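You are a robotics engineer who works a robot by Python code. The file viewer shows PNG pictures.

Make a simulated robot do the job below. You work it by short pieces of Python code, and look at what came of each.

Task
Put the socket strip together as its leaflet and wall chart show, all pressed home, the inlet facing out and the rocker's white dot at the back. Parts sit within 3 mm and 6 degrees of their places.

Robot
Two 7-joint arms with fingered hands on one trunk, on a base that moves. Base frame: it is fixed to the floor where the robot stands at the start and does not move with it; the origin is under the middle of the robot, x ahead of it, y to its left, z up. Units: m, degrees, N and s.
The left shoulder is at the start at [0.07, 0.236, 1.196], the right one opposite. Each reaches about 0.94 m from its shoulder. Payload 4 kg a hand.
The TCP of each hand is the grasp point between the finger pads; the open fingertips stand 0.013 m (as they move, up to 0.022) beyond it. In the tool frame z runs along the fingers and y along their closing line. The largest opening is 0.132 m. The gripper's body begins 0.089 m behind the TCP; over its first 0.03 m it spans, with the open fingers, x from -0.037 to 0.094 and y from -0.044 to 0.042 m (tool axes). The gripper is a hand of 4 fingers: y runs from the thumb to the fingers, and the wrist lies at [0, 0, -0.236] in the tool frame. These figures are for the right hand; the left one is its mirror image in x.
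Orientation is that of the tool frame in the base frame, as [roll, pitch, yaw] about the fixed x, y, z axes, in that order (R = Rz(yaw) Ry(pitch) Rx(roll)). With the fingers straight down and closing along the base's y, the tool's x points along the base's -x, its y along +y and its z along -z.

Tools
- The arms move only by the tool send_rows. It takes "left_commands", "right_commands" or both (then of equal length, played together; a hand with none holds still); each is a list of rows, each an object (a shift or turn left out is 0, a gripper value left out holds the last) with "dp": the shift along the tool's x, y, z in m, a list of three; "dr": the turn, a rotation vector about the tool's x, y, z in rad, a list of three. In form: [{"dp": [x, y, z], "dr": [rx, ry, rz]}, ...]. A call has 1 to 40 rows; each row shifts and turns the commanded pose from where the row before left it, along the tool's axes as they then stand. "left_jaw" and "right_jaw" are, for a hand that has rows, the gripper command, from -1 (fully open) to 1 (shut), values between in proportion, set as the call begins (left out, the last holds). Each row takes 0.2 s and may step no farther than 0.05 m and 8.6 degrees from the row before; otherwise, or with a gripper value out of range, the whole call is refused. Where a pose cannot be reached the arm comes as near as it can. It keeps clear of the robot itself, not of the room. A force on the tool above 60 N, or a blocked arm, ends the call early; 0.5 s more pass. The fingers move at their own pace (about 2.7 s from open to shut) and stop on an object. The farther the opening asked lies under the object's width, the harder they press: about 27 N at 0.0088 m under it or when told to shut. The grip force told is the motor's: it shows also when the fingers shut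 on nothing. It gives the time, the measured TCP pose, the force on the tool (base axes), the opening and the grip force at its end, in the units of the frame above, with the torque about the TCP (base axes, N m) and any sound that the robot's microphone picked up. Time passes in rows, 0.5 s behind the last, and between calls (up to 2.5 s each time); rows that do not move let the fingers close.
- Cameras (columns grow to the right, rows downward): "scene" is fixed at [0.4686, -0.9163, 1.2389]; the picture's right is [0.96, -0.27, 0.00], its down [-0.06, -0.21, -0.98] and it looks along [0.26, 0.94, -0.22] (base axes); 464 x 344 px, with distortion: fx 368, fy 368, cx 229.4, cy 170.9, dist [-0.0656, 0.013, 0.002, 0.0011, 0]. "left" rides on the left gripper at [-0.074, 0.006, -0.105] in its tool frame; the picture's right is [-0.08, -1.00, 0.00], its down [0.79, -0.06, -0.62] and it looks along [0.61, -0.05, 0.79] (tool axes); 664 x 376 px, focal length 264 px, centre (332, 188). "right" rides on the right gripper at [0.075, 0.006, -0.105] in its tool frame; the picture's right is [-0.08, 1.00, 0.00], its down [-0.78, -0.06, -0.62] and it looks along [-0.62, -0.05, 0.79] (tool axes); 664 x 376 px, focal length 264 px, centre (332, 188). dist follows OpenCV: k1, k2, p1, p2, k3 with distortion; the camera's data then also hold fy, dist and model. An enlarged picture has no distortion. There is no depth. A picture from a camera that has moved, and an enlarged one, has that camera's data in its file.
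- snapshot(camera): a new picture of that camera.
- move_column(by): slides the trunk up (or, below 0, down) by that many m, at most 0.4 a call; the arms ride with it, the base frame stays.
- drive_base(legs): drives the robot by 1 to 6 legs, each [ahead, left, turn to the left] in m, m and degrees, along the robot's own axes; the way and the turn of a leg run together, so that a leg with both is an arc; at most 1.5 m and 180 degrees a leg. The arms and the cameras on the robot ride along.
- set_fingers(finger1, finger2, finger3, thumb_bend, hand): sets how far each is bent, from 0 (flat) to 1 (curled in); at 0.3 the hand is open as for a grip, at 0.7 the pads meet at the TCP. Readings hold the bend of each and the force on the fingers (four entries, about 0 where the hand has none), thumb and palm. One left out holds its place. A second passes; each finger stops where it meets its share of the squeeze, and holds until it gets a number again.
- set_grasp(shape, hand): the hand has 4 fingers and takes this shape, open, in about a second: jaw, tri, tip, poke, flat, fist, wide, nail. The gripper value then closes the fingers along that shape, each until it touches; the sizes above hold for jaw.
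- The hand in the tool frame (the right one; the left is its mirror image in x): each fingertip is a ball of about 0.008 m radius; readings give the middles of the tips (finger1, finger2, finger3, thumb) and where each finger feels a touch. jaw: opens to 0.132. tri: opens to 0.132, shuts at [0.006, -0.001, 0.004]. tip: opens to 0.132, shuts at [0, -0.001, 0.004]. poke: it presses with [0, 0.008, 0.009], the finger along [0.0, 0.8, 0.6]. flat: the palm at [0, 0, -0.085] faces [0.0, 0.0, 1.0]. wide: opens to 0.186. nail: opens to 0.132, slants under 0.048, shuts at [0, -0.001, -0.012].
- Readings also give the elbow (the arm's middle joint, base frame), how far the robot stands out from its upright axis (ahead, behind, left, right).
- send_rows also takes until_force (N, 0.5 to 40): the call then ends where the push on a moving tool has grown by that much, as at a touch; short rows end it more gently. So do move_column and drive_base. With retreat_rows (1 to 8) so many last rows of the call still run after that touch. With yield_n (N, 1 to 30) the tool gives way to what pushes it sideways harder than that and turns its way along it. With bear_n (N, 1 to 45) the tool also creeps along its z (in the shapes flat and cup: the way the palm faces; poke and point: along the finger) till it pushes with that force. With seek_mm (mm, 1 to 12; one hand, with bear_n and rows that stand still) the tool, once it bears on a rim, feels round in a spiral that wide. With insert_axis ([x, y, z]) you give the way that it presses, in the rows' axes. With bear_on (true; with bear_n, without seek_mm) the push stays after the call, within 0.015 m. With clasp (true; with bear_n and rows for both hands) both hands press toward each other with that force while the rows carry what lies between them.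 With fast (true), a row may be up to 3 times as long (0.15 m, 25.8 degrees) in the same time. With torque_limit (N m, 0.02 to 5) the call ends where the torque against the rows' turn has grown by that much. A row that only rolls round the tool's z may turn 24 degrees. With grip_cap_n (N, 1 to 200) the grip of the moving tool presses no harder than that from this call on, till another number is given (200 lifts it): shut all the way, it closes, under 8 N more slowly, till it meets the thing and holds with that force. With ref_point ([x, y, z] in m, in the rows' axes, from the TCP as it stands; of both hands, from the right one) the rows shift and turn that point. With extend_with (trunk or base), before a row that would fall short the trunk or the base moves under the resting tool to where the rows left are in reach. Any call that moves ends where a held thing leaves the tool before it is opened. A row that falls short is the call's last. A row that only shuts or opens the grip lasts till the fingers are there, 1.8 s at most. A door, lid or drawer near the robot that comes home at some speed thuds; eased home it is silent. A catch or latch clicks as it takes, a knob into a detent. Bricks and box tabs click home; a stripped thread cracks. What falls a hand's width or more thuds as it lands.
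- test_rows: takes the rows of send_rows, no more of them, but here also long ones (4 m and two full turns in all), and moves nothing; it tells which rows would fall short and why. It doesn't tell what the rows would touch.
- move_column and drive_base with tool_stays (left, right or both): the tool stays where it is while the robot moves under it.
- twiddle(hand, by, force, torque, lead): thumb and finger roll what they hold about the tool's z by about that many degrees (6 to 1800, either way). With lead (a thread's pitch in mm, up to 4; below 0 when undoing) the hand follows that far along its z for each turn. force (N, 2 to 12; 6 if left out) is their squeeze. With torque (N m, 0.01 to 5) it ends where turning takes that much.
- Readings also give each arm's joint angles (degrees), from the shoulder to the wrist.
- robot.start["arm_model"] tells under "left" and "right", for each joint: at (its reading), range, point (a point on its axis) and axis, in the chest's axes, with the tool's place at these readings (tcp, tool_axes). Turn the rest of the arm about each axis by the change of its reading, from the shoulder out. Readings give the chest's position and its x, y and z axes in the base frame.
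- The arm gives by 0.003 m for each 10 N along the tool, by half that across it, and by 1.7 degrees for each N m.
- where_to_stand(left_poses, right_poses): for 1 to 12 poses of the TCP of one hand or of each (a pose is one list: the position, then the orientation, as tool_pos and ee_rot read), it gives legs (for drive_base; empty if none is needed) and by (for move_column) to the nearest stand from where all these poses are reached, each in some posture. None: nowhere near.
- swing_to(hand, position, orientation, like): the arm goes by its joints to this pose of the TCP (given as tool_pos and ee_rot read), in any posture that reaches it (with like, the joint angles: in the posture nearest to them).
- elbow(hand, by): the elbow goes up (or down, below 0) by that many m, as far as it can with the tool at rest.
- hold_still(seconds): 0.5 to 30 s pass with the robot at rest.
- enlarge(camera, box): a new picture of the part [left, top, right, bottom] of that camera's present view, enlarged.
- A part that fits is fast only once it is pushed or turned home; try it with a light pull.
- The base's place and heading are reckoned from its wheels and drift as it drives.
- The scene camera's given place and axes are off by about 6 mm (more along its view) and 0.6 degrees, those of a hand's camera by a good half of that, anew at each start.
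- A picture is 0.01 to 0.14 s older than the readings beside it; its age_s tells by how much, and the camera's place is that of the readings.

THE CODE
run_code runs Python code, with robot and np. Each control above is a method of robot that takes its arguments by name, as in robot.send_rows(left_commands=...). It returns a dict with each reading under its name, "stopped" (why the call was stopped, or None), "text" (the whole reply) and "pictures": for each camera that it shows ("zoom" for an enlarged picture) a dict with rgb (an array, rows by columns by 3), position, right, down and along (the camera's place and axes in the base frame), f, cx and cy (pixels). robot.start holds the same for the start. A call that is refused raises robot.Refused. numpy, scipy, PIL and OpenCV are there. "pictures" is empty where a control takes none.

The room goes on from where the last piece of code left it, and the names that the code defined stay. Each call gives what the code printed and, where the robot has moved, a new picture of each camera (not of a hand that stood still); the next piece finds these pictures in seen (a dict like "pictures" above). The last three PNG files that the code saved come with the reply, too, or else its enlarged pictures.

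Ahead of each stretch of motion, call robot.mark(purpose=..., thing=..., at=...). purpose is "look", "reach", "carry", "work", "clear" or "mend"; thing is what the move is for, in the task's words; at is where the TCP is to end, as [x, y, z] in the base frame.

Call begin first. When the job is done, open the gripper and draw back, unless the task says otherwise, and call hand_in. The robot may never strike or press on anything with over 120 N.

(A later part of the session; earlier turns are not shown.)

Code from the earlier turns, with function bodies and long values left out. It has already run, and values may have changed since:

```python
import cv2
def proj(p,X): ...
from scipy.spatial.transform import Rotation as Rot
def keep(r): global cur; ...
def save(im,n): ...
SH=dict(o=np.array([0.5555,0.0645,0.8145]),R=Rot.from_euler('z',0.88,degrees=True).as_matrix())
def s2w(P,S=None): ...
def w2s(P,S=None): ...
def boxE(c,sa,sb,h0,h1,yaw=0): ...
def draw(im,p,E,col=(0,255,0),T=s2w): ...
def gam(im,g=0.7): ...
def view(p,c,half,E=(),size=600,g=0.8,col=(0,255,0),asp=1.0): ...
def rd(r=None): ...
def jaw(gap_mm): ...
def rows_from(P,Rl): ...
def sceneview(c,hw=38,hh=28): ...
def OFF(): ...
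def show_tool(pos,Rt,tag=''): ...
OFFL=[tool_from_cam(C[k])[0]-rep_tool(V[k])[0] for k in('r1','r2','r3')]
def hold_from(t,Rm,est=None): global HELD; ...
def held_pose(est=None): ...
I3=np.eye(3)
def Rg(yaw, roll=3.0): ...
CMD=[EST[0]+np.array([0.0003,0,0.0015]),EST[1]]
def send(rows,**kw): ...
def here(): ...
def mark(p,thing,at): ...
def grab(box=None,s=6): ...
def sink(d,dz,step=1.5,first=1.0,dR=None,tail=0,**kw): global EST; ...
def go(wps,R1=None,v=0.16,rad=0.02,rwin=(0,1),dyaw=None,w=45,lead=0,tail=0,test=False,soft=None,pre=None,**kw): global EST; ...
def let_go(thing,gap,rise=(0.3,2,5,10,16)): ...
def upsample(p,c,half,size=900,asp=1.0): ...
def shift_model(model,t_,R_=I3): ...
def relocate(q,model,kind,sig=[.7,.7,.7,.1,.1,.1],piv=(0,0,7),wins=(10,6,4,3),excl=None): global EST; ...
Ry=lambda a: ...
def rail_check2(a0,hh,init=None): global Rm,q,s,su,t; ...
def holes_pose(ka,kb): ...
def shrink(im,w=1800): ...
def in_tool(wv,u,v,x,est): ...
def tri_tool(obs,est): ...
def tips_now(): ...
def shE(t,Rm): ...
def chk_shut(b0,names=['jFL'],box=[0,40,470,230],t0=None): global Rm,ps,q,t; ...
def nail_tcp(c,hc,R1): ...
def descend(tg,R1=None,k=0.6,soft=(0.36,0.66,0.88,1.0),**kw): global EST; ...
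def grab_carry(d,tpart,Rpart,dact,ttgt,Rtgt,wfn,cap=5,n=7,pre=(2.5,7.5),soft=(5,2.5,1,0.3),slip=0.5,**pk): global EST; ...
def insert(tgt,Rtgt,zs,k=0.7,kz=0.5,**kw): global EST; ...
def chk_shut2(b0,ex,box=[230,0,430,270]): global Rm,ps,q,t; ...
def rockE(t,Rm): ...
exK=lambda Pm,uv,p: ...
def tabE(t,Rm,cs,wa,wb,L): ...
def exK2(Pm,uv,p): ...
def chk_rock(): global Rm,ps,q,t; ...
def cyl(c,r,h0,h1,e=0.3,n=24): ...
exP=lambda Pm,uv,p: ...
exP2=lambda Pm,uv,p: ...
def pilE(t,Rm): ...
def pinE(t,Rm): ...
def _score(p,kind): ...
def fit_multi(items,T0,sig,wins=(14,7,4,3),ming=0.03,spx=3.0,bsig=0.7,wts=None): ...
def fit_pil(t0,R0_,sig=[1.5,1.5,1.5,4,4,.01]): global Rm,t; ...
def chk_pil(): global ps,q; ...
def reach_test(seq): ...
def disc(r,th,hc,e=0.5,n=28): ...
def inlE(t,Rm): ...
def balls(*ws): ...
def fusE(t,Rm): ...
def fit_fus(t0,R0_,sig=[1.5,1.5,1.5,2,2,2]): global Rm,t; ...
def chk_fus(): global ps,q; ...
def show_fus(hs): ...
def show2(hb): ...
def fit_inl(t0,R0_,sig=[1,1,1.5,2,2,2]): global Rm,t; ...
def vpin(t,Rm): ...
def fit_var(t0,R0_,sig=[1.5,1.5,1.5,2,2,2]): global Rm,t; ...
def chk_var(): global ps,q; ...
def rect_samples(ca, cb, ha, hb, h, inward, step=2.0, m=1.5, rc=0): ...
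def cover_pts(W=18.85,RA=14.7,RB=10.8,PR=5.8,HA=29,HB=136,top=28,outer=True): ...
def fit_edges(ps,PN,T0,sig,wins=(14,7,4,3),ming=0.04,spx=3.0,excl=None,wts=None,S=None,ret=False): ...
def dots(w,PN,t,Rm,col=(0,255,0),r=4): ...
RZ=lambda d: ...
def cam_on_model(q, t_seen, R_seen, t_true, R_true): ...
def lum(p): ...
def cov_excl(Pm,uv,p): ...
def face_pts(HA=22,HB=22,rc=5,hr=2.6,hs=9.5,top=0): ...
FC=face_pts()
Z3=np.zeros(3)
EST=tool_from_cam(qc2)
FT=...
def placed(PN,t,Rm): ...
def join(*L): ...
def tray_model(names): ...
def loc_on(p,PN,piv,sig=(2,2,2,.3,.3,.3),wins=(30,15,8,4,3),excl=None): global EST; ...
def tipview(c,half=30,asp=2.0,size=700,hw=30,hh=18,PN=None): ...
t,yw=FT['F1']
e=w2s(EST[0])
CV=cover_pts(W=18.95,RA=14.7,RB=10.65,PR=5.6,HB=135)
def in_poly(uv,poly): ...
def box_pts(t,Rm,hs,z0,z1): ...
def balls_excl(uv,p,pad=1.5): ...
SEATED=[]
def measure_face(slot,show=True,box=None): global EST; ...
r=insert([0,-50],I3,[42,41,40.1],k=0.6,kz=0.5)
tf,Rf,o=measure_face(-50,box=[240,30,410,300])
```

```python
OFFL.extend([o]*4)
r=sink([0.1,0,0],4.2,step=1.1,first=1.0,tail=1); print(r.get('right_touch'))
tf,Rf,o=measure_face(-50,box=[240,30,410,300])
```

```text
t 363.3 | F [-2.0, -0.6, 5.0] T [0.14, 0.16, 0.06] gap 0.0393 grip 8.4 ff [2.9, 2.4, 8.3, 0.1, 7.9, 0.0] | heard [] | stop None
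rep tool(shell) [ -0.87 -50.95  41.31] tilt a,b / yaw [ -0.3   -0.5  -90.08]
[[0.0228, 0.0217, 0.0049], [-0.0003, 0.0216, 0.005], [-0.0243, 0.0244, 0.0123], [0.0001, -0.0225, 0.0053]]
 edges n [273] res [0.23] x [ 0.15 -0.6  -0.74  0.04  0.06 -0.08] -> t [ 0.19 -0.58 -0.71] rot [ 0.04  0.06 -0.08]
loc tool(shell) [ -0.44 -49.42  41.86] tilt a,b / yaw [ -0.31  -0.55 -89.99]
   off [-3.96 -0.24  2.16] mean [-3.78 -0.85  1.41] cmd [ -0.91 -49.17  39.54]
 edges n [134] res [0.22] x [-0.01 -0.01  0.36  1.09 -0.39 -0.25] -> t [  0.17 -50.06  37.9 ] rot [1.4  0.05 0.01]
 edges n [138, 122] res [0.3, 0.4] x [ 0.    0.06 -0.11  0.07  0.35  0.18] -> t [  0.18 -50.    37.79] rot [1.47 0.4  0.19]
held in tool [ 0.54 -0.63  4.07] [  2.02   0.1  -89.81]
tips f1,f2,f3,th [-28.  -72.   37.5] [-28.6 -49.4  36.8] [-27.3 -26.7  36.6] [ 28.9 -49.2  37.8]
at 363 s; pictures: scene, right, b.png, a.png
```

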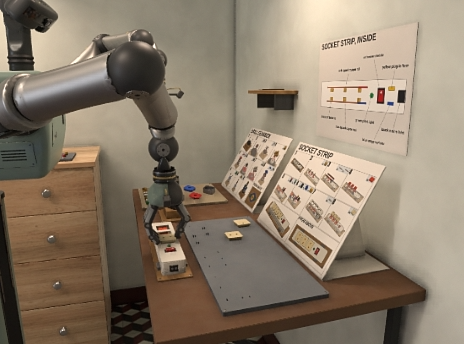

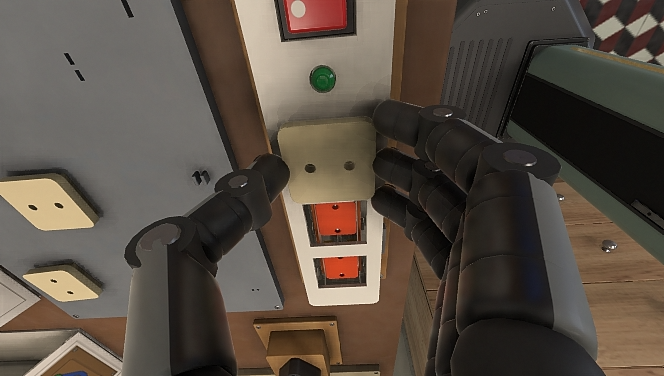

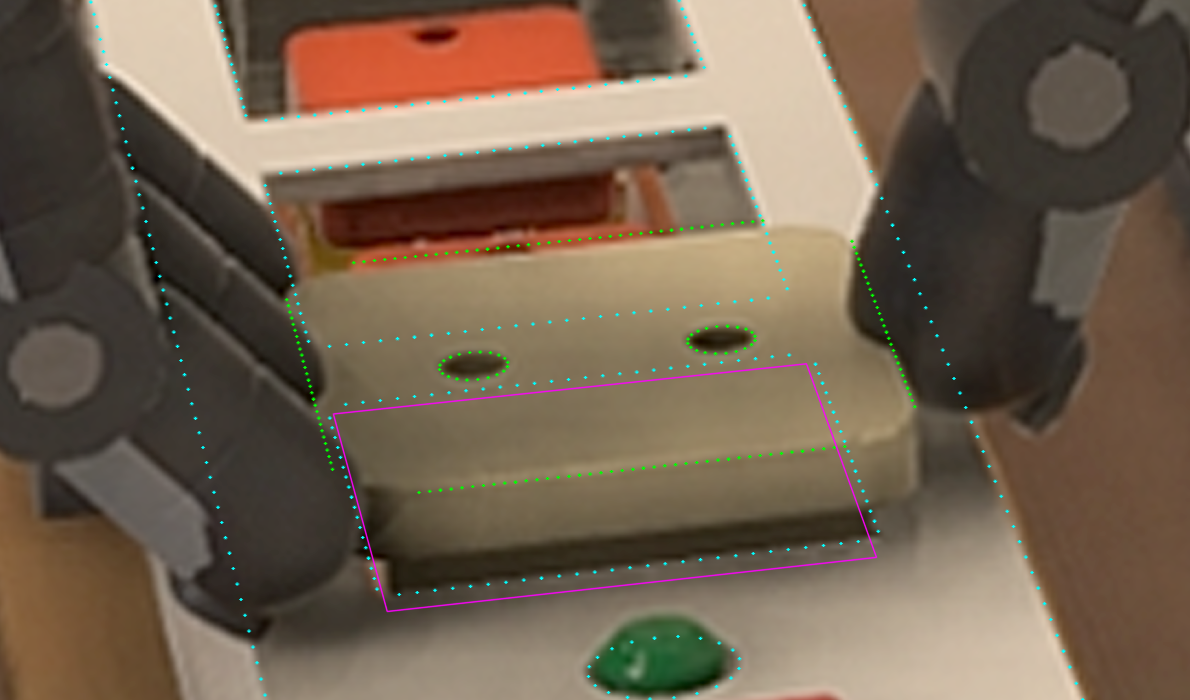

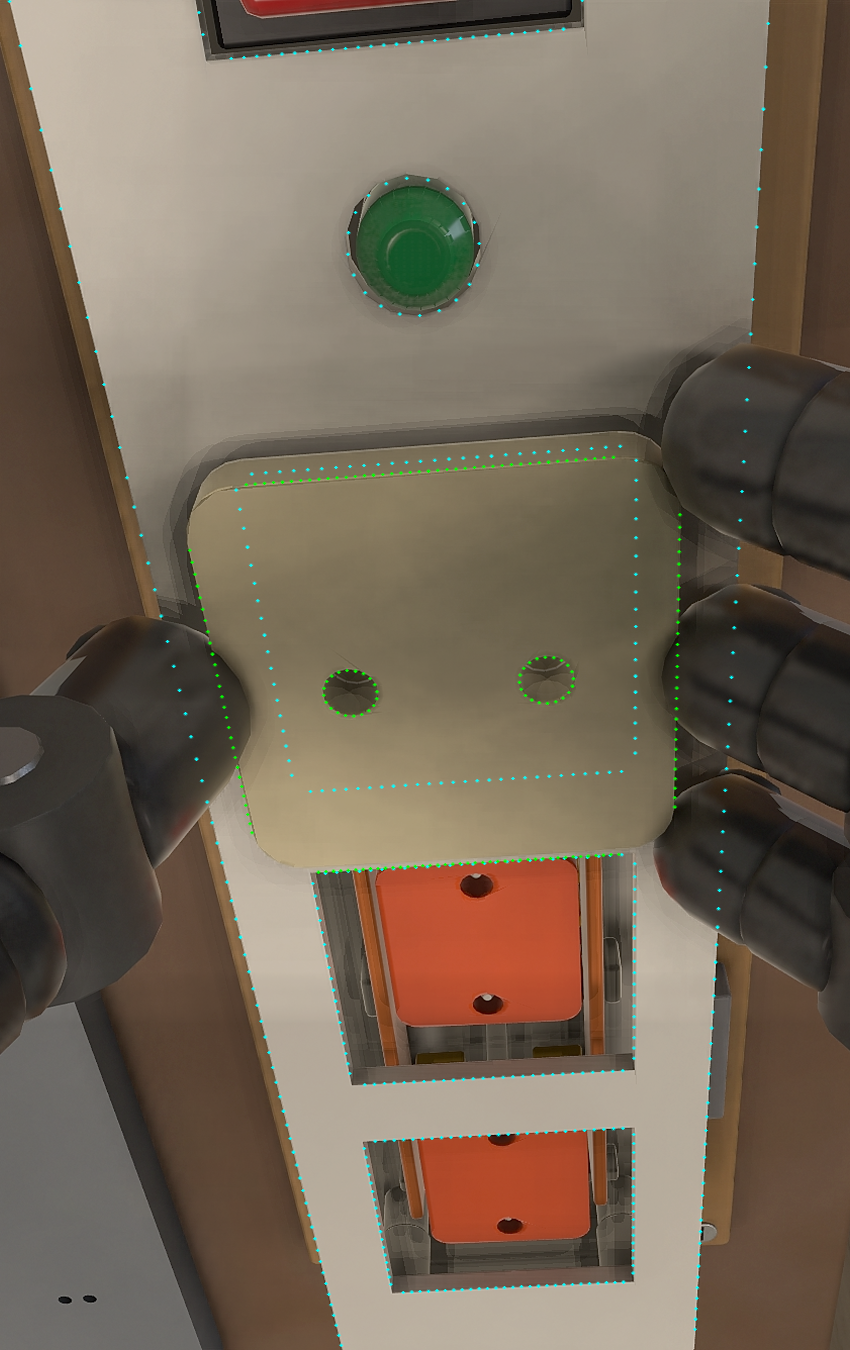

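```python
OFFL.extend([o]*2)
r=let_go('face',52,rise=(1.5,2,4.5,9,13,15)); EST=(rd()[0]+OFF(),rd()[1]); show_tool(*EST,'rep')
def check_face(slot,t0=None,hand=True,show=True,box=None):
    global EST
    EST=(rd()[0]+OFF(),rd()[1]); tf=np.array([0,slot,35.]) if t0 is None else np.array(t0,float); o=None
    def ex_cov(Pm,uv,p):
        o=balls_excl(uv,p,3)|in_poly(uv,proj(p,s2w(box_pts(tf,I3,24,-9,2))))
        for b in SEATED: o|=in_poly(uv,proj(p,s2w(box_pts(np.array([0,b,34.]),I3,23,-6,0))))&(Pm[:,2]<30)
        return o|((Pm[:,1]<-82)&(Pm[:,1]>-94)&(np.abs(Pm[:,0])<7))
    M_=join(CV,*[placed(FC,np.array([0,b,34.]),I3) for b in SEATED]); ex_f=lambda Pm,uv,p:balls_excl(uv,p)
    ps=sceneview([0,slot,38],hw=26,hh=18)
    if hand:
        p=grab(box=box or [240,30,410,300],s=5); q,o=loc_on(p,M_,[0,slot,28],wins=(24,12,6,3),excl=ex_cov)
        t2,R2_=fit_edges([q,ps],FC,(tf,I3,Z3),[.5,.5,2,2,2,1],wins=(20,10,5,3),ming=0.02,excl=ex_f,wts=[1,1.5])
        w=dict(q); w['rgb']=dots(q,M_,Z3,I3,col=(0,255,255)); save(gam(dots(w,FC,t2,R2_),0.8),'a.png')
    else: t2,R2_=fit_edges([ps],FC,(tf,I3,Z3),[.5,.1,2,2,2,.5],wins=(8,5,3),ming=0.02,excl=ex_f)
    tips_now(); w=view(ps,[0,slot,38],27,size=700,asp=1.7); w['rgb']=dots(w,FC,t2,R2_); save(dots(w,CV,Z3,I3,col=(0,255,255)),'b.png')
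    return t2,R2_,o
tf,Rf,o=check_face(-50)
```

```text
t 364.9 | F [0.5, 0.0, -0.8] T [0.04, -0.03, 0.01] gap 0.0512 grip 0.1 ff [0.0, 0.1, 0.1, 0.0, 0.0, 0.0] | heard [] | stop None
rep tool(shell) [  0.   -48.96  55.52] tilt a,b / yaw [  0.    -0.6  -90.08]
 edges n [333] res [0.29] x [0.24 1.21 0.01 0.03 0.03 0.  ] -> t [0.22 1.22 0.03] rot [0.03 0.03 0.  ]
loc tool(shell) [ -0.33 -49.61  55.92] tilt a,b / yaw [ -0.21  -0.68 -90.02]
   off [-4.28 -1.65  1.61] mean [-4.04 -0.45  1.62] cmd [ -0.91 -49.17  54.54]
 edges n [142, 128] res [0.39, 0.24] x [-0.14 -0.12  0.25  0.72  0.22  0.04] -> t [ -0.14 -50.12  35.25] rot [0.72 0.22 0.04]
tips f1,f2,f3,th [-35.3 -71.9  51.6] [-33.9 -49.2  50.9] [-33.5 -26.6  50.8] [ 34.8 -50.1  51.8]
at 365 s; pictures: scene, right, a.png, b.png
```

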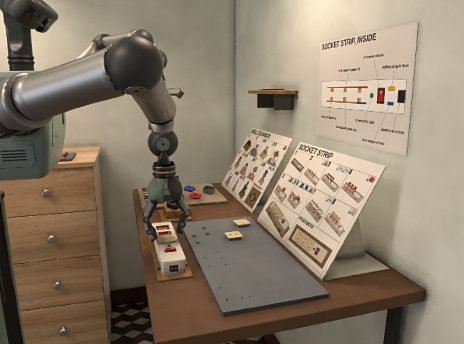

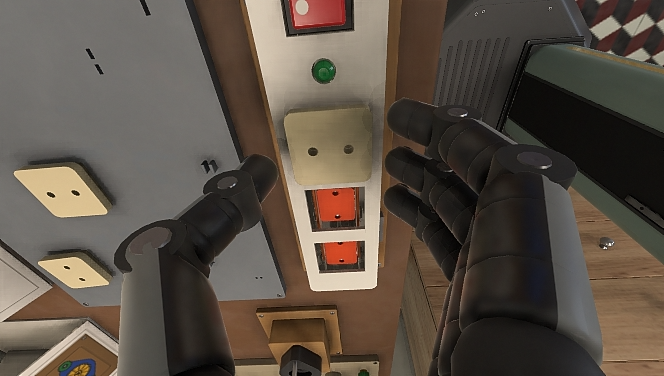

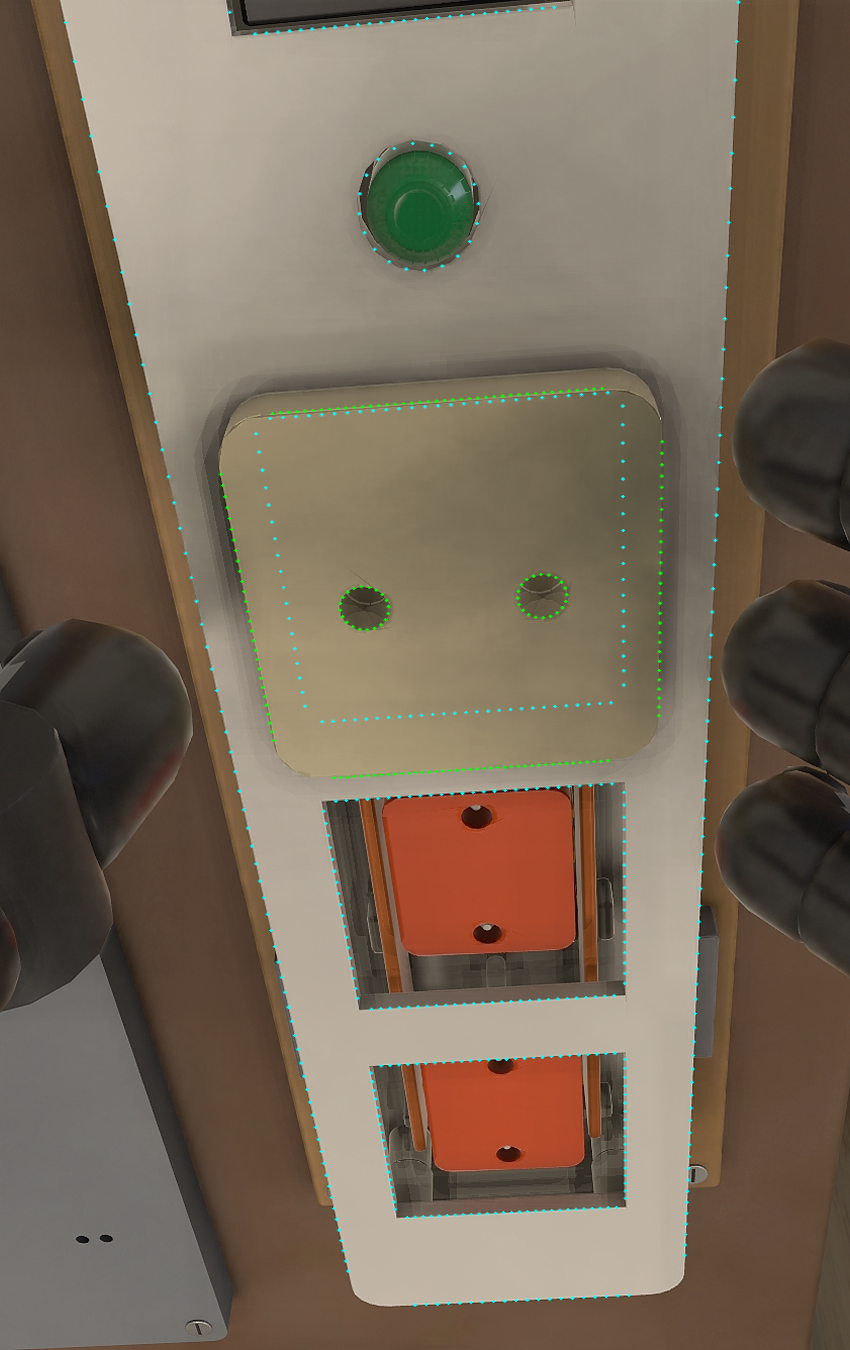

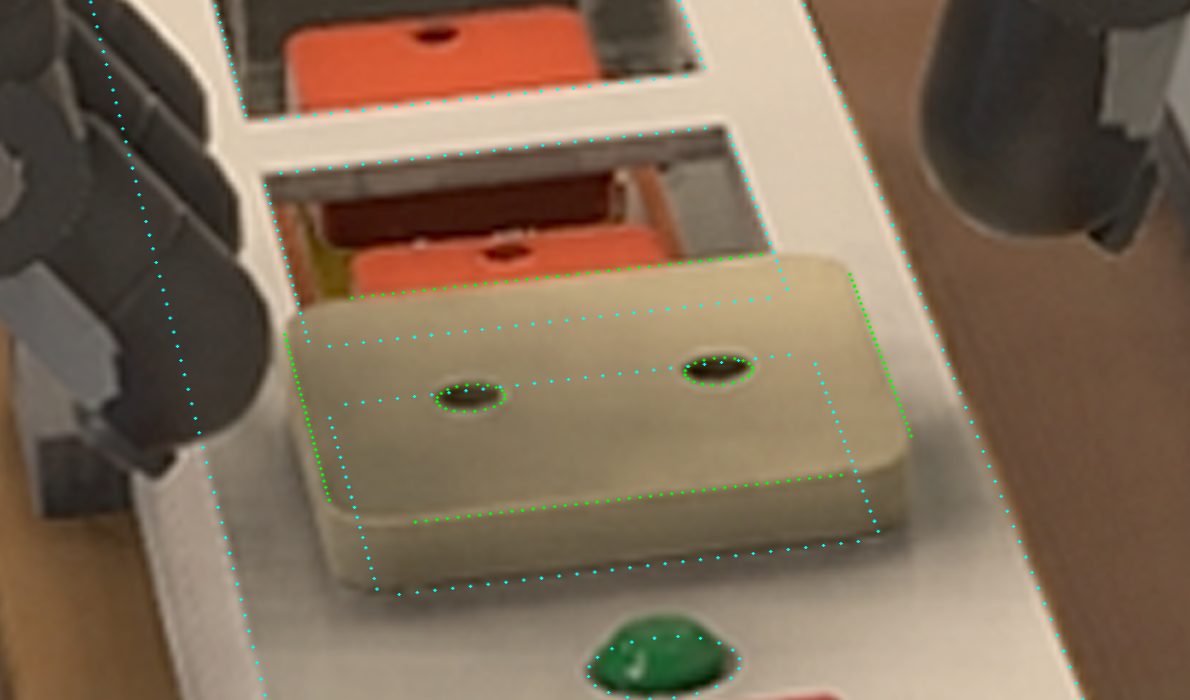

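```python
def press_face(slot,zs=(54.3,54,53.3,52,50.5,49,47.5,46,44.7,43.6,43.6),da=0.0):
    global EST
    h=here(); mark('work','face',[0,slot,49])
    P=[CMD[0]]+[s2w([h[0]+da,h[1],z]) for z in zs]
    r=send(rows_from(P,[CMD[1]]*len(P)),right_jaw=jaw(10),grip_cap_n=25,until_force=22); EST=(rd()[0]+OFF(),rd()[1]); show_tool(*EST,'rep'); print(r.get('right_touch')); return r
OFFL.extend([o]*2)
r=press_face(-50)
tf,Rf,_=check_face(-50,[0,-50,34.3],hand=False)
```

```text
t 369.0 | F [-0.5, -2.7, 8.7] T [0.05, -0.08, -0.02] gap 0.0105 grip 0.1 ff [0.1, 0.1, 2.8, 0.0, 5.3, 0.0] | heard ['snap'] | stop None
rep tool(shell) [ -1.08 -50.21  47.5 ] tilt a,b / yaw [  0.1   -0.6  -90.08]
[None, None, [-0.02, 0.0109, 0.0141], [-0.004, -0.0157, 0.013]]
 edges n [51] res [0.22] x [-0.06 -0.   -0.35  0.93 -0.42 -0.02] -> t [ -0.06 -50.    33.95] rot [ 0.93 -0.42 -0.02]
tips f1,f2,f3,th [-13.9 -73.7  42.9] [-14.3 -49.9  43.3] [-13.8 -27.2  42.3] [ 13.  -50.   43.9]
at 369 s; pictures: scene, right, b.png
```

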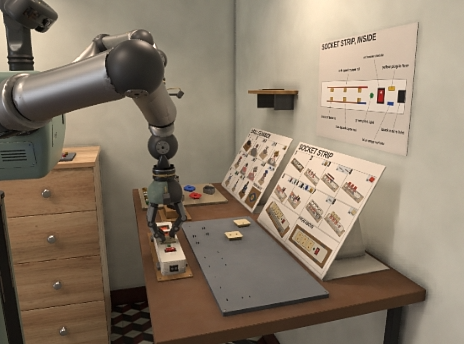

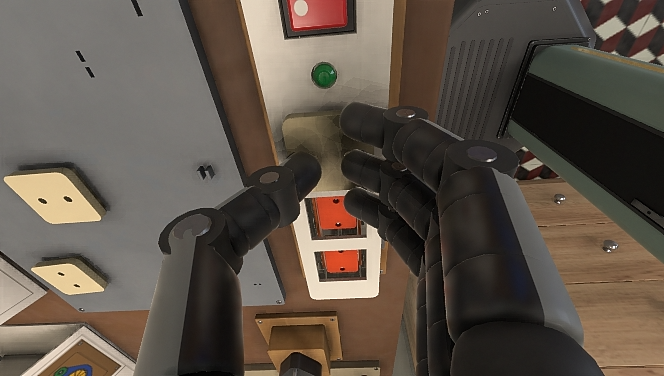

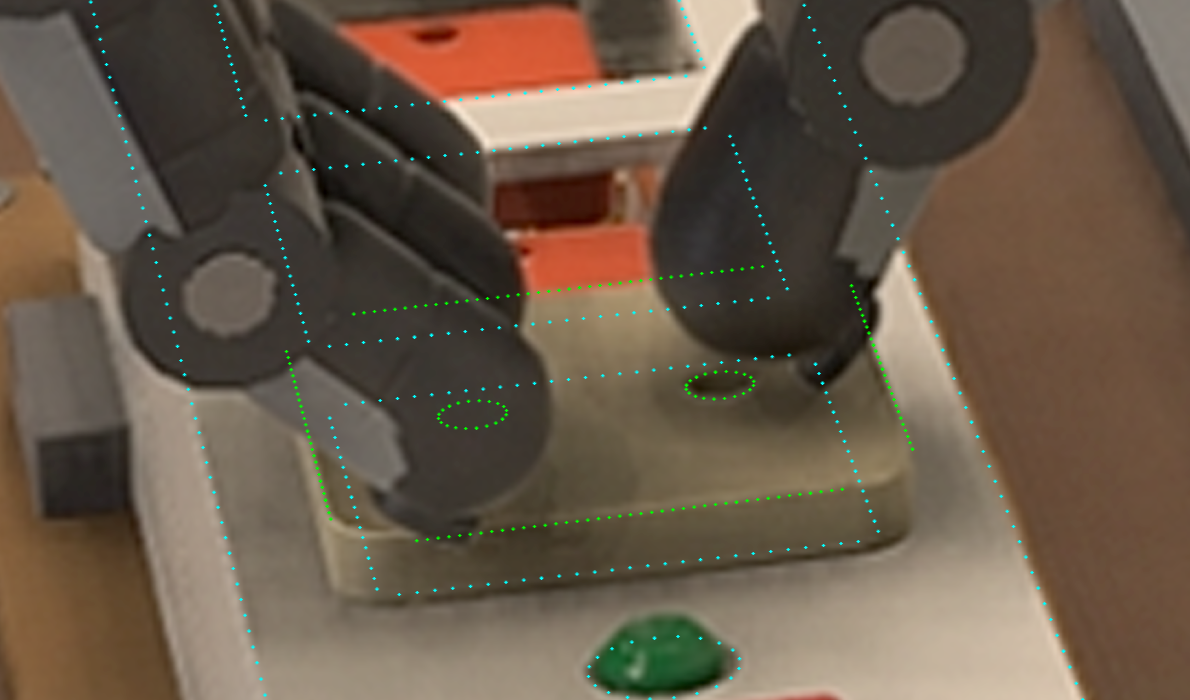

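```python
SEATED.append(-50)
def tiltA(d): return SH['R']@Rot.from_euler('x',d,degrees=True).as_matrix()@SH['R'].T
t,yw=FT['F2']; R1=tiltA(0.5)@Rg(270+yw,1.2); hov=np.array([t[0]-0.3,t[1],17.5]); h=here()
mark('reach','face',hov)
r=go([[h[0]+4,h[1]+1,66],[t[0]-0.3,t[1],54],hov],R1,v=0.17,rad=0.025,rwin=(0.1,0.8),pre=(6,11),soft=(5,2.5,1),right_jaw=jaw(55))
M=tray_model(['F2','F3'])
p=grab(box=[200,105,390,300],s=5); q,o=loc_on(p,M,t,excl=lambda Pm,uv,p:balls_excl(uv,p,3))
ps,im=tipview([t[0],t[1],12],PN=M); save(im,'b.png'); save(dots(q,M,Z3,I3),'a.png')
```

```text
t 372.4 | F [0.0, -0.2, -0.2] T [0.03, 0.0, 0.02] gap 0.0539 grip 0.1 ff [0.0, 0.1, 0.0, 0.0, 0.1, 0.0] | heard [] | stop None
rep tool(shell) [197.57 -15.75  16.7 ] tilt a,b / yaw [ -1.9    0.6  -89.18]
 edges n [356] res [0.36] x [ 0.05 -0.75 -0.21  0.02  0.15  0.01] -> t [ 0.02 -0.76  0.31] rot [0.02 0.15 0.01]
loc tool(shell) [197.52 -15.1   16.82] tilt a,b / yaw [ -1.88   0.62 -88.97]
   off [-4.19 -0.07  1.91] mean [-4.11 -0.82  1.7 ] cmd [197.3 -15.3  17.5]
tips f1,f2,f3,th [163.  -37.9  12.9] [162.  -15.6  13.3] [161.4   7.7  13.3] [233.1 -14.3  11.3]
at 372 s; pictures: scene, right, b.png, a.png
```

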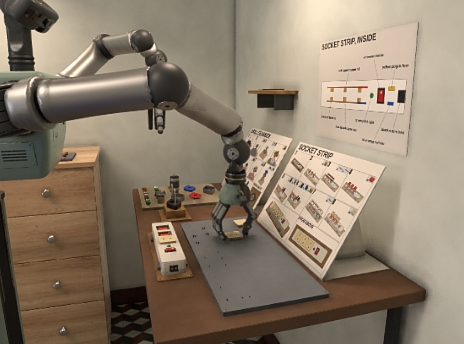

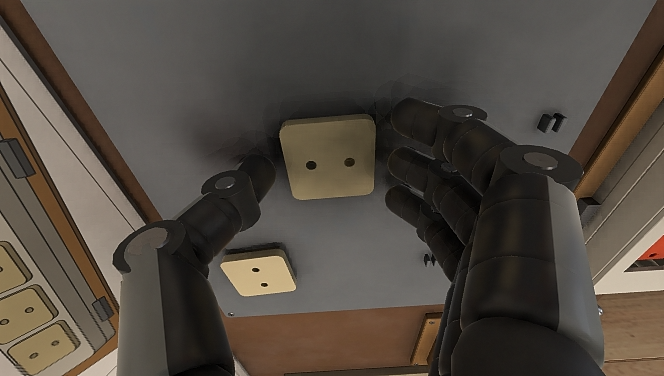

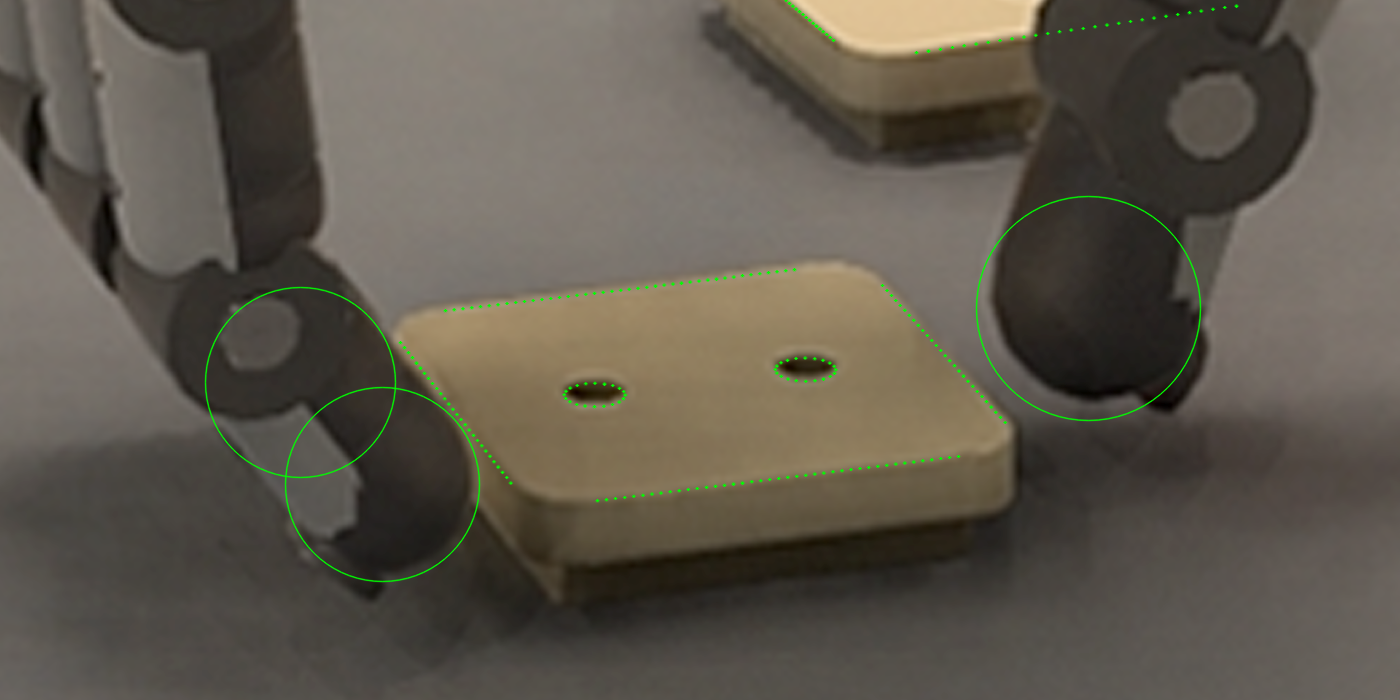

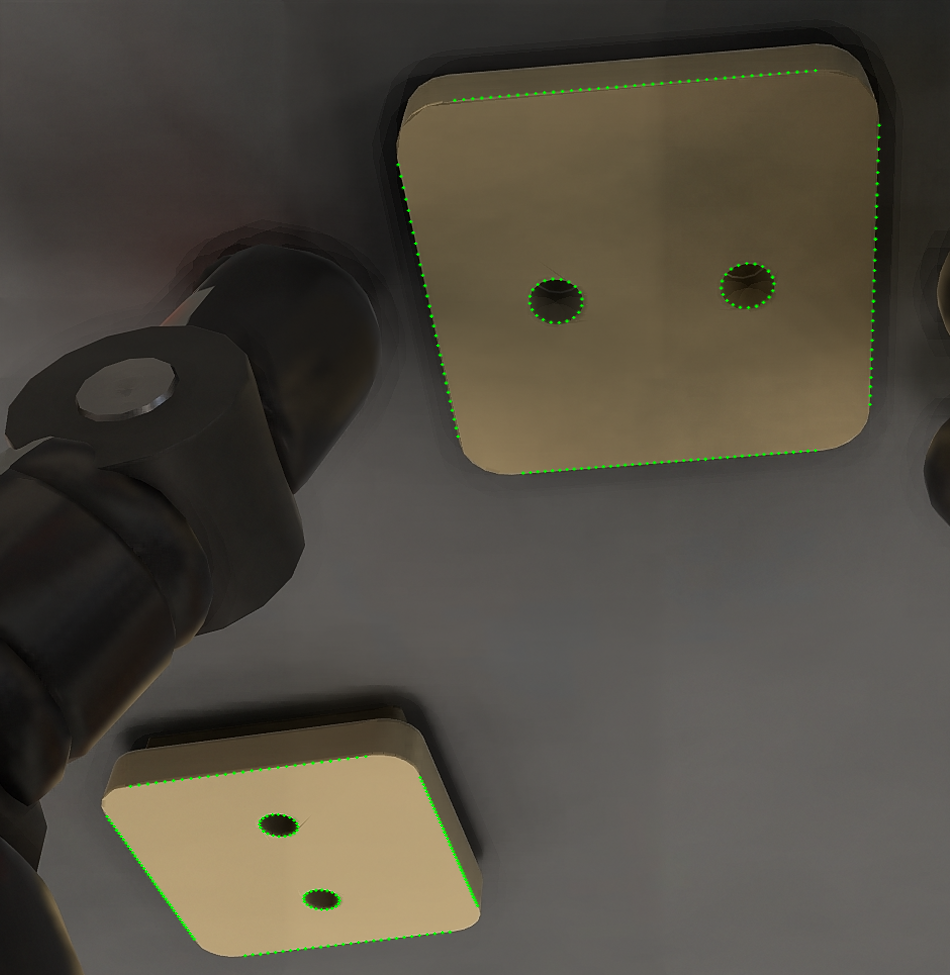

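```python
OFFL.extend([o]*4); t,yw=FT['F2']
mark('reach','face',[t[0],t[1],13.3])
dR=Rot.from_euler('y',-0.5,degrees=True).as_matrix()
r=sink([0.1,-0.1,0],3.8,step=1.3,first=1.3,dR=dR); tips_now(); e=w2s(EST[0])
if e[2]<14.4 and np.abs(e[:2]-t[:2]).max()<1.8 and r['right_contact_force'][2]<4:
    mark('carry','face',[0,0,46.5])
    r=grab_carry([0,0,0],t,RZ(yw),[0,0,0],[-0.3,0,42.0],I3,lambda h,g:[h+[-4,0.5,44],[g[0]+8,g[1]-1,60]],cap=9,n=4,pre=(2,6.5),soft=(4,2,0.7),slip=0.5,v=0.16,rad=0.022,rwin=(0.15,0.8))
    tf,Rf,o=measure_face(0,box=[240,20,410,290])
```

```text
t 373.2 | F [-0.2, 0.1, -0.3] T [-0.01, 0.01, 0.02] gap 0.0539 grip 0.0 ff [0.0, 0.1, 0.0, 0.0, 0.0, 0.0] | heard [] | stop None
rep tool(shell) [197.96 -15.44  13.61] tilt a,b / yaw [ -1.5    0.9  -89.08]
tips f1,f2,f3,th [163.4 -38.1   9.4] [162.5 -15.8   9.8] [161.9   7.4  10. ] [233.6 -14.7   8.4]
held in tool [-0.07  0.23  5.02] [ -0.9   -1.5  -90.12]
20 rows; goal [ 0.06 -0.14 47.01]
t 378.4 | F [-0.7, -0.2, 0.5] T [0.0, 0.01, 0.0] gap 0.0388 grip 9.7 ff [2.9, 2.8, 2.8, 0.1, 8.6, 0.0] | heard [] | stop None
rep tool(shell) [ 1.79  0.98 49.71] tilt a,b / yaw [ -2.1    1.2  -89.68]
  touch [[0.0219, 0.0223, 0.0059], [0.0, 0.0219, 0.0067], [-0.0217, 0.0223, 0.0062], [0.0, -0.0218, 0.0045]] [0.58, 0.58, 0.58, 0.58] [[0.0233, 0.0274, 0.0049], [-0.0005, 0.0274, 0.005], [-0.0223, 0.0283, 0.0061], [-0.0001, -0.0293, 0.0046]]
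 edges n [227] res [0.31] x [-0.02  0.69  0.3   0.08  0.01 -0.15] -> t [-0.02  0.73  0.3 ] rot [ 0.08  0.01 -0.15]
loc tool(shell) [ 1.29  0.21 49.  ] tilt a,b / yaw [ -2.14   1.15 -89.56]
   off [-4.2  -1.25  1.51] mean [-4.22 -0.6   1.81] cmd [ 0.06 -0.14 47.01]
 edges n [134] res [0.25] x [ 0.22 -0.52 -0.23 -0.07  0.3   0.04] -> t [ 1.09 -0.14 43.76] rot [0.19 0.94 0.37]
 edges n [136, 118] res [0.36, 0.29] x [ 0.02  0.17 -0.27  0.28 -0.24 -0.09] -> t [ 1.11  0.03 43.5 ] rot [0.47 0.7  0.28]
held in tool [ 0.29 -0.03  5.5 ] [ -0.68  -1.44 -90.17]
tips f1,f2,f3,th [-26.1 -23.2  44.7] [-26.3   0.6  45. ] [-27.4  22.4  44.4] [30.4  0.7 43.3]
at 378 s; pictures: scene, right, b.png, a.png
```

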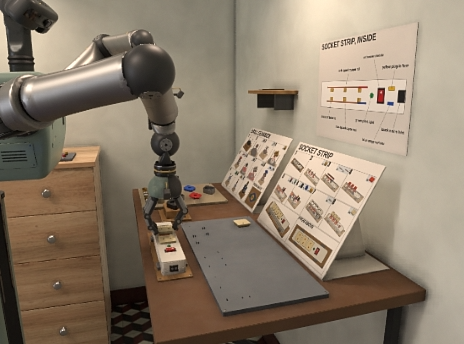

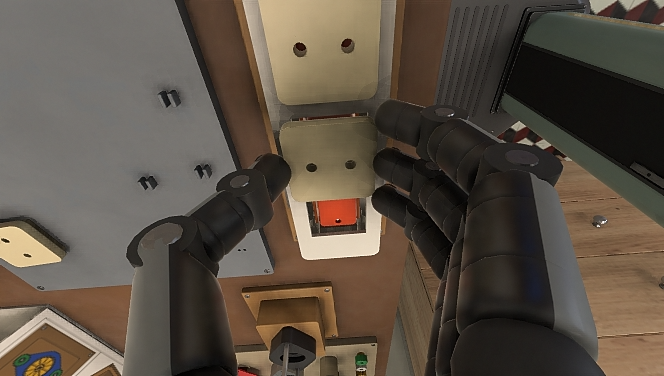

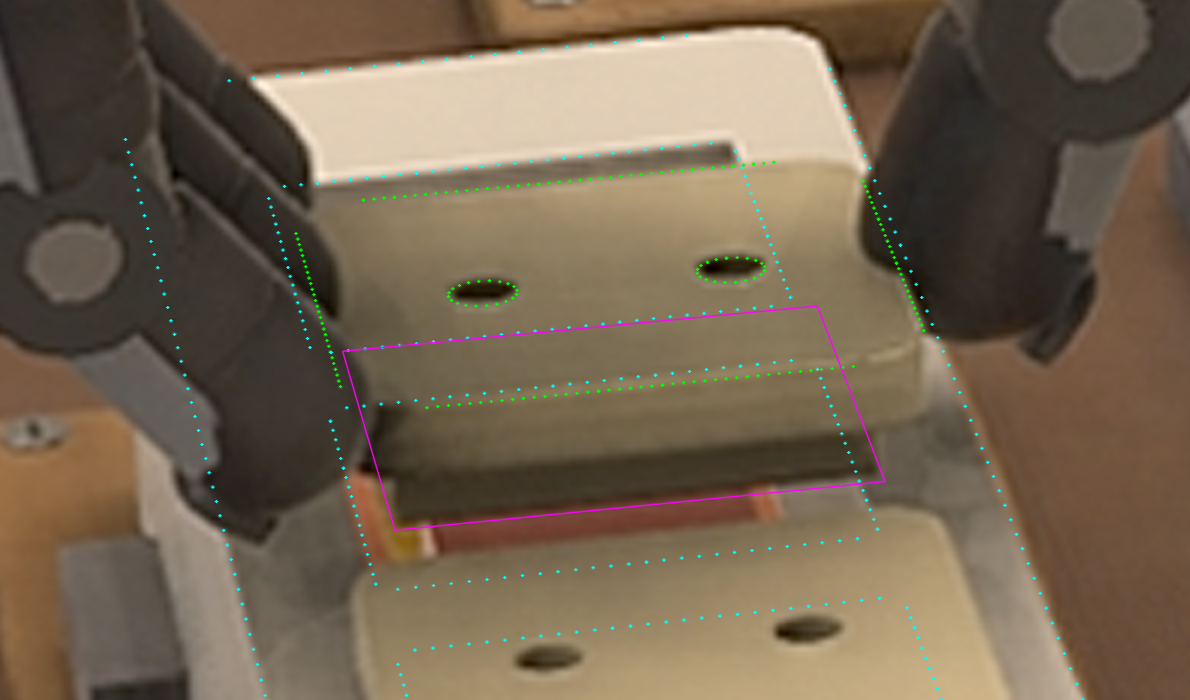

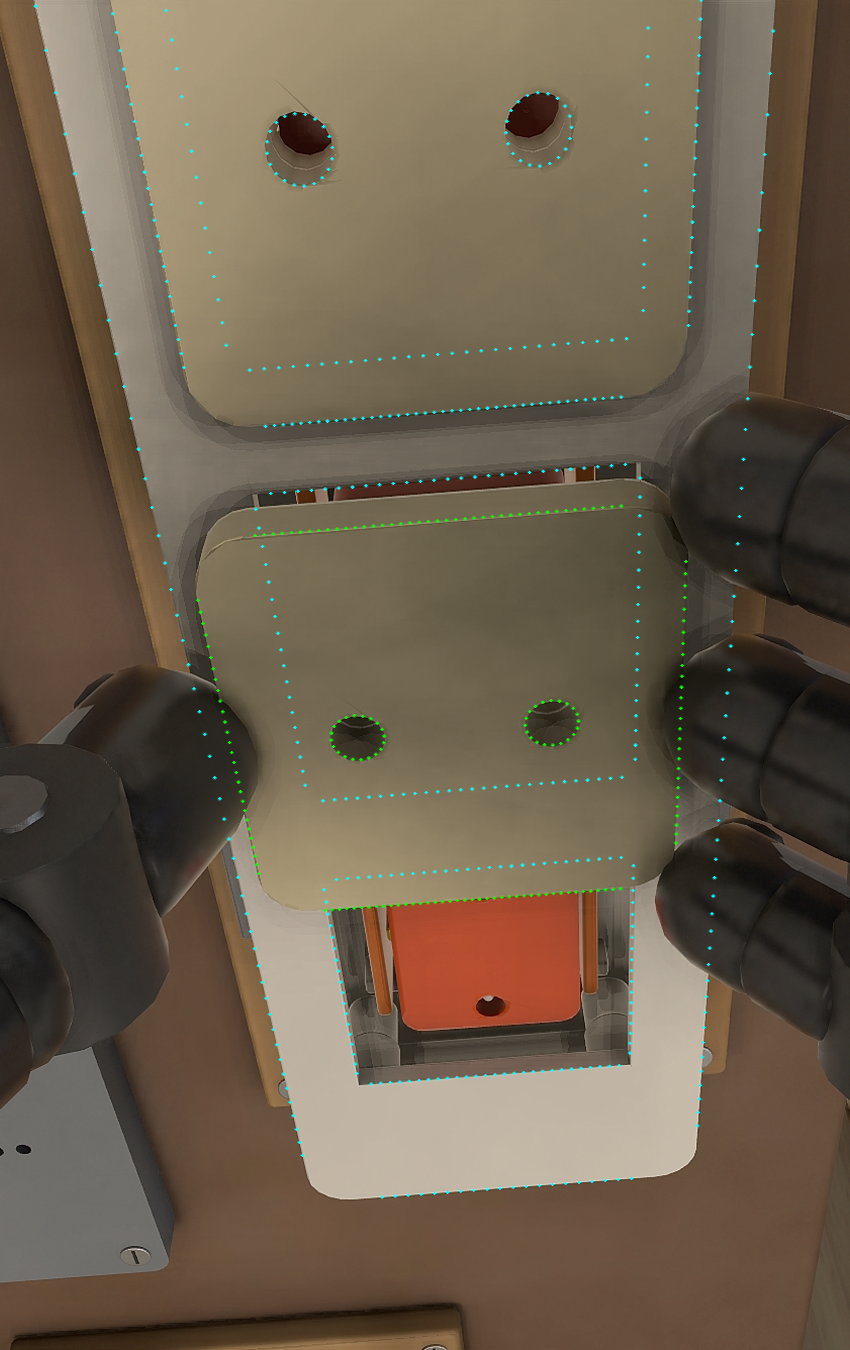

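```python
OFFL.extend([o]*4)
mark('carry','face',[0,0,43])
r=insert([0,0],I3,[42.5,41.3,40.2],k=0.45,kz=0.3)
tf,Rf,o=measure_face(0,box=[240,20,410,290])
```

```text
shift [-0.62  0.18  0.6 ] from part h 43.5
t 379.3 | F [-0.4, -0.1, -1.5] T [0.0, 0.02, -0.05] gap 0.0388 grip 9.4 ff [2.9, 2.8, 2.8, 0.0, 8.5, 0.0] | heard [] | stop None
rep tool(shell) [ 0.3  -0.06 46.74] tilt a,b / yaw [ -1.5    1.1  -89.98]
  part [ 0.18 -0.25 41.24] [[0.0215, 0.0223, 0.0063], [-0.0006, 0.0223, 0.007], [-0.0225, 0.0217, 0.0075], [0.0001, -0.0214, 0.0055]]
 edges n [243] res [0.33] x [ 0.08 -0.5  -0.63 -0.02  0.03 -0.15] -> t [ 0.06 -0.51 -0.63] rot [-0.02  0.03 -0.15]
loc tool(shell) [-0.35  0.45 46.64] tilt a,b / yaw [ -1.46   0.89 -89.93]
   off [-4.3  -0.37  2.28] mean [-4.2  -0.86  1.64] cmd [-0.56  0.03 44.31]
 edges n [139] res [0.26] x [-0.03 -0.17  0.25 -0.29  0.22  0.08] -> t [-0.49  0.07 41.39] rot [-0.08  0.24 -0.02]
 edges n [137, 121] res [0.34, 0.26] x [ 0.02  0.16 -0.25  0.26 -0.34 -0.18] -> t [-0.47  0.23 41.14] rot [ 0.18 -0.1  -0.2 ]
held in tool [ 0.31 -0.02  5.5 ] [ -0.71  -1.56 -90.26]
tips f1,f2,f3,th [-27.8 -22.8  42.1] [-27.9   1.   42.3] [-28.8  22.8  41.6] [28.8  0.7 41.3]
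at 379 s; pictures: scene, b.png, a.png
```

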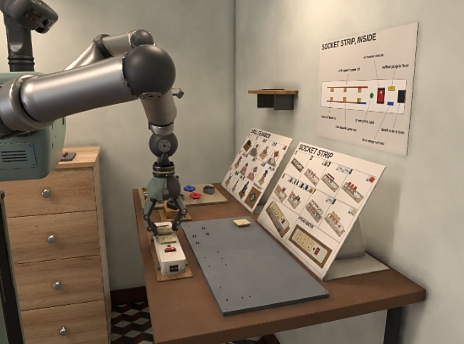

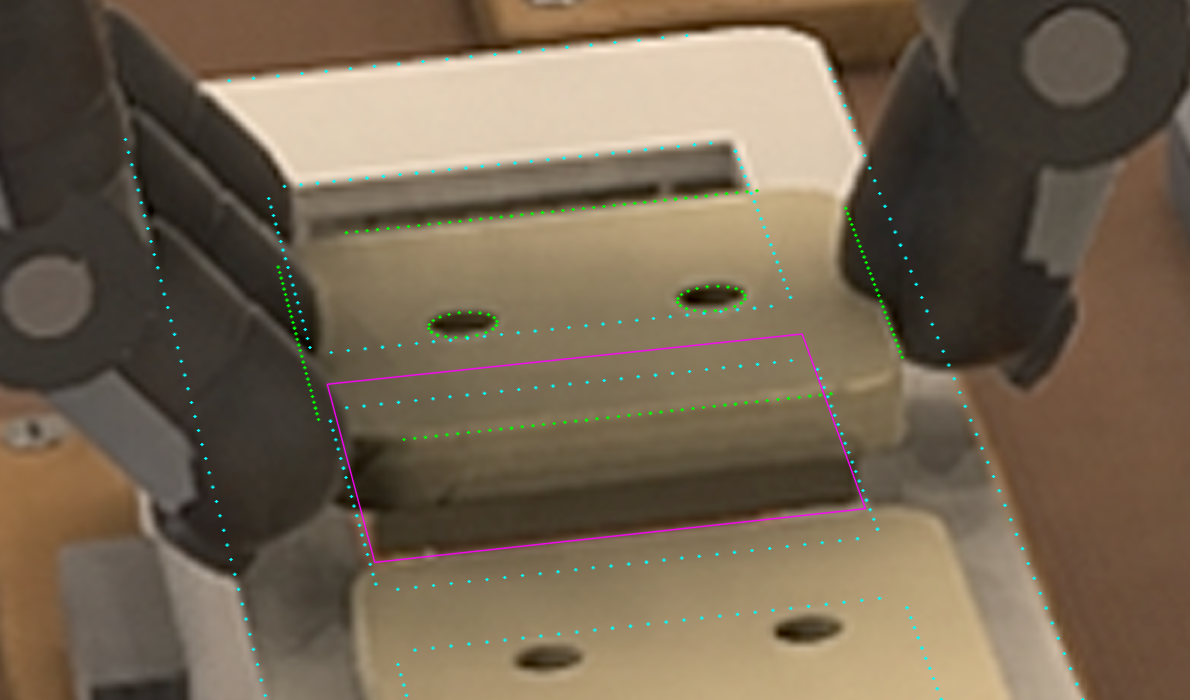

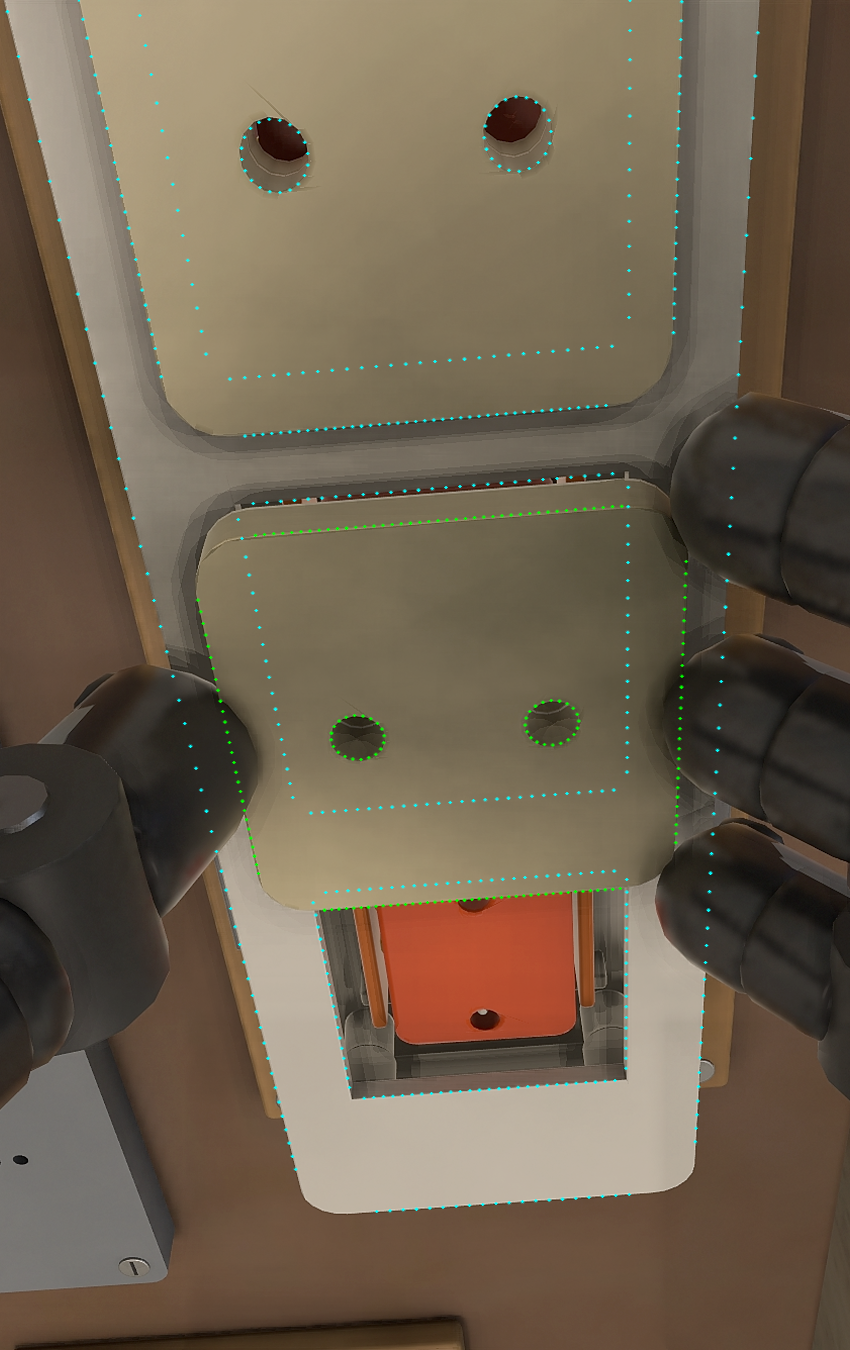

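```python
OFFL.extend([o]*4)
r=sink([0.55,-0.05,0],4.6,step=1.2,first=0.8,tail=1); print(r.get('right_touch'))
tf,Rf,o=measure_face(0,box=[240,20,410,290])
```

```text
t 380.6 | F [-1.3, -0.2, -0.2] T [0.0, 0.02, 0.0] gap 0.0388 grip 8.7 ff [3.0, 3.0, 3.4, 0.1, 8.5, 0.0] | heard [] | stop None
rep tool(shell) [-0.35  1.04 42.22] tilt a,b / yaw [ -1.5    1.1  -89.98]
[[0.0217, 0.0219, 0.0061], [0.0008, 0.022, 0.0073], [-0.0222, 0.0215, 0.0079], [0.0001, -0.0225, 0.0051]]
 edges n [209] res [0.29] x [-1.03  0.76  0.65  0.12  0.03 -0.05] -> t [-1.04  0.82  0.65] rot [ 0.12  0.03 -0.05]
loc tool(shell) [ 0.51  0.64 41.72] tilt a,b / yaw [ -1.54   0.88 -89.91]
   off [-3.24 -1.38  1.37] mean [-4.27 -0.66  2.02] cmd [-0.01 -0.02 39.71]
 edges n [138] res [0.35] x [-0.22 -0.09  0.72  1.87  0.66  0.57] -> t [ 0.15  0.33 36.94] rot [2.03 0.64 0.41]
 edges n [138, 117] res [0.36, 0.81] x [-0.    0.03 -0.04  0.06  0.09  0.06] -> t [ 0.15  0.35 36.9 ] rot [2.09 0.73 0.47]
held in tool [0.36 0.23 4.83] [  1.21  -0.81 -89.63]
tips f1,f2,f3,th [-27.  -22.6  37.2] [-27.    1.2  37.5] [-28.   23.   36.7] [29.7  0.9 36.3]
at 381 s; pictures: scene, right, b.png, a.png
```

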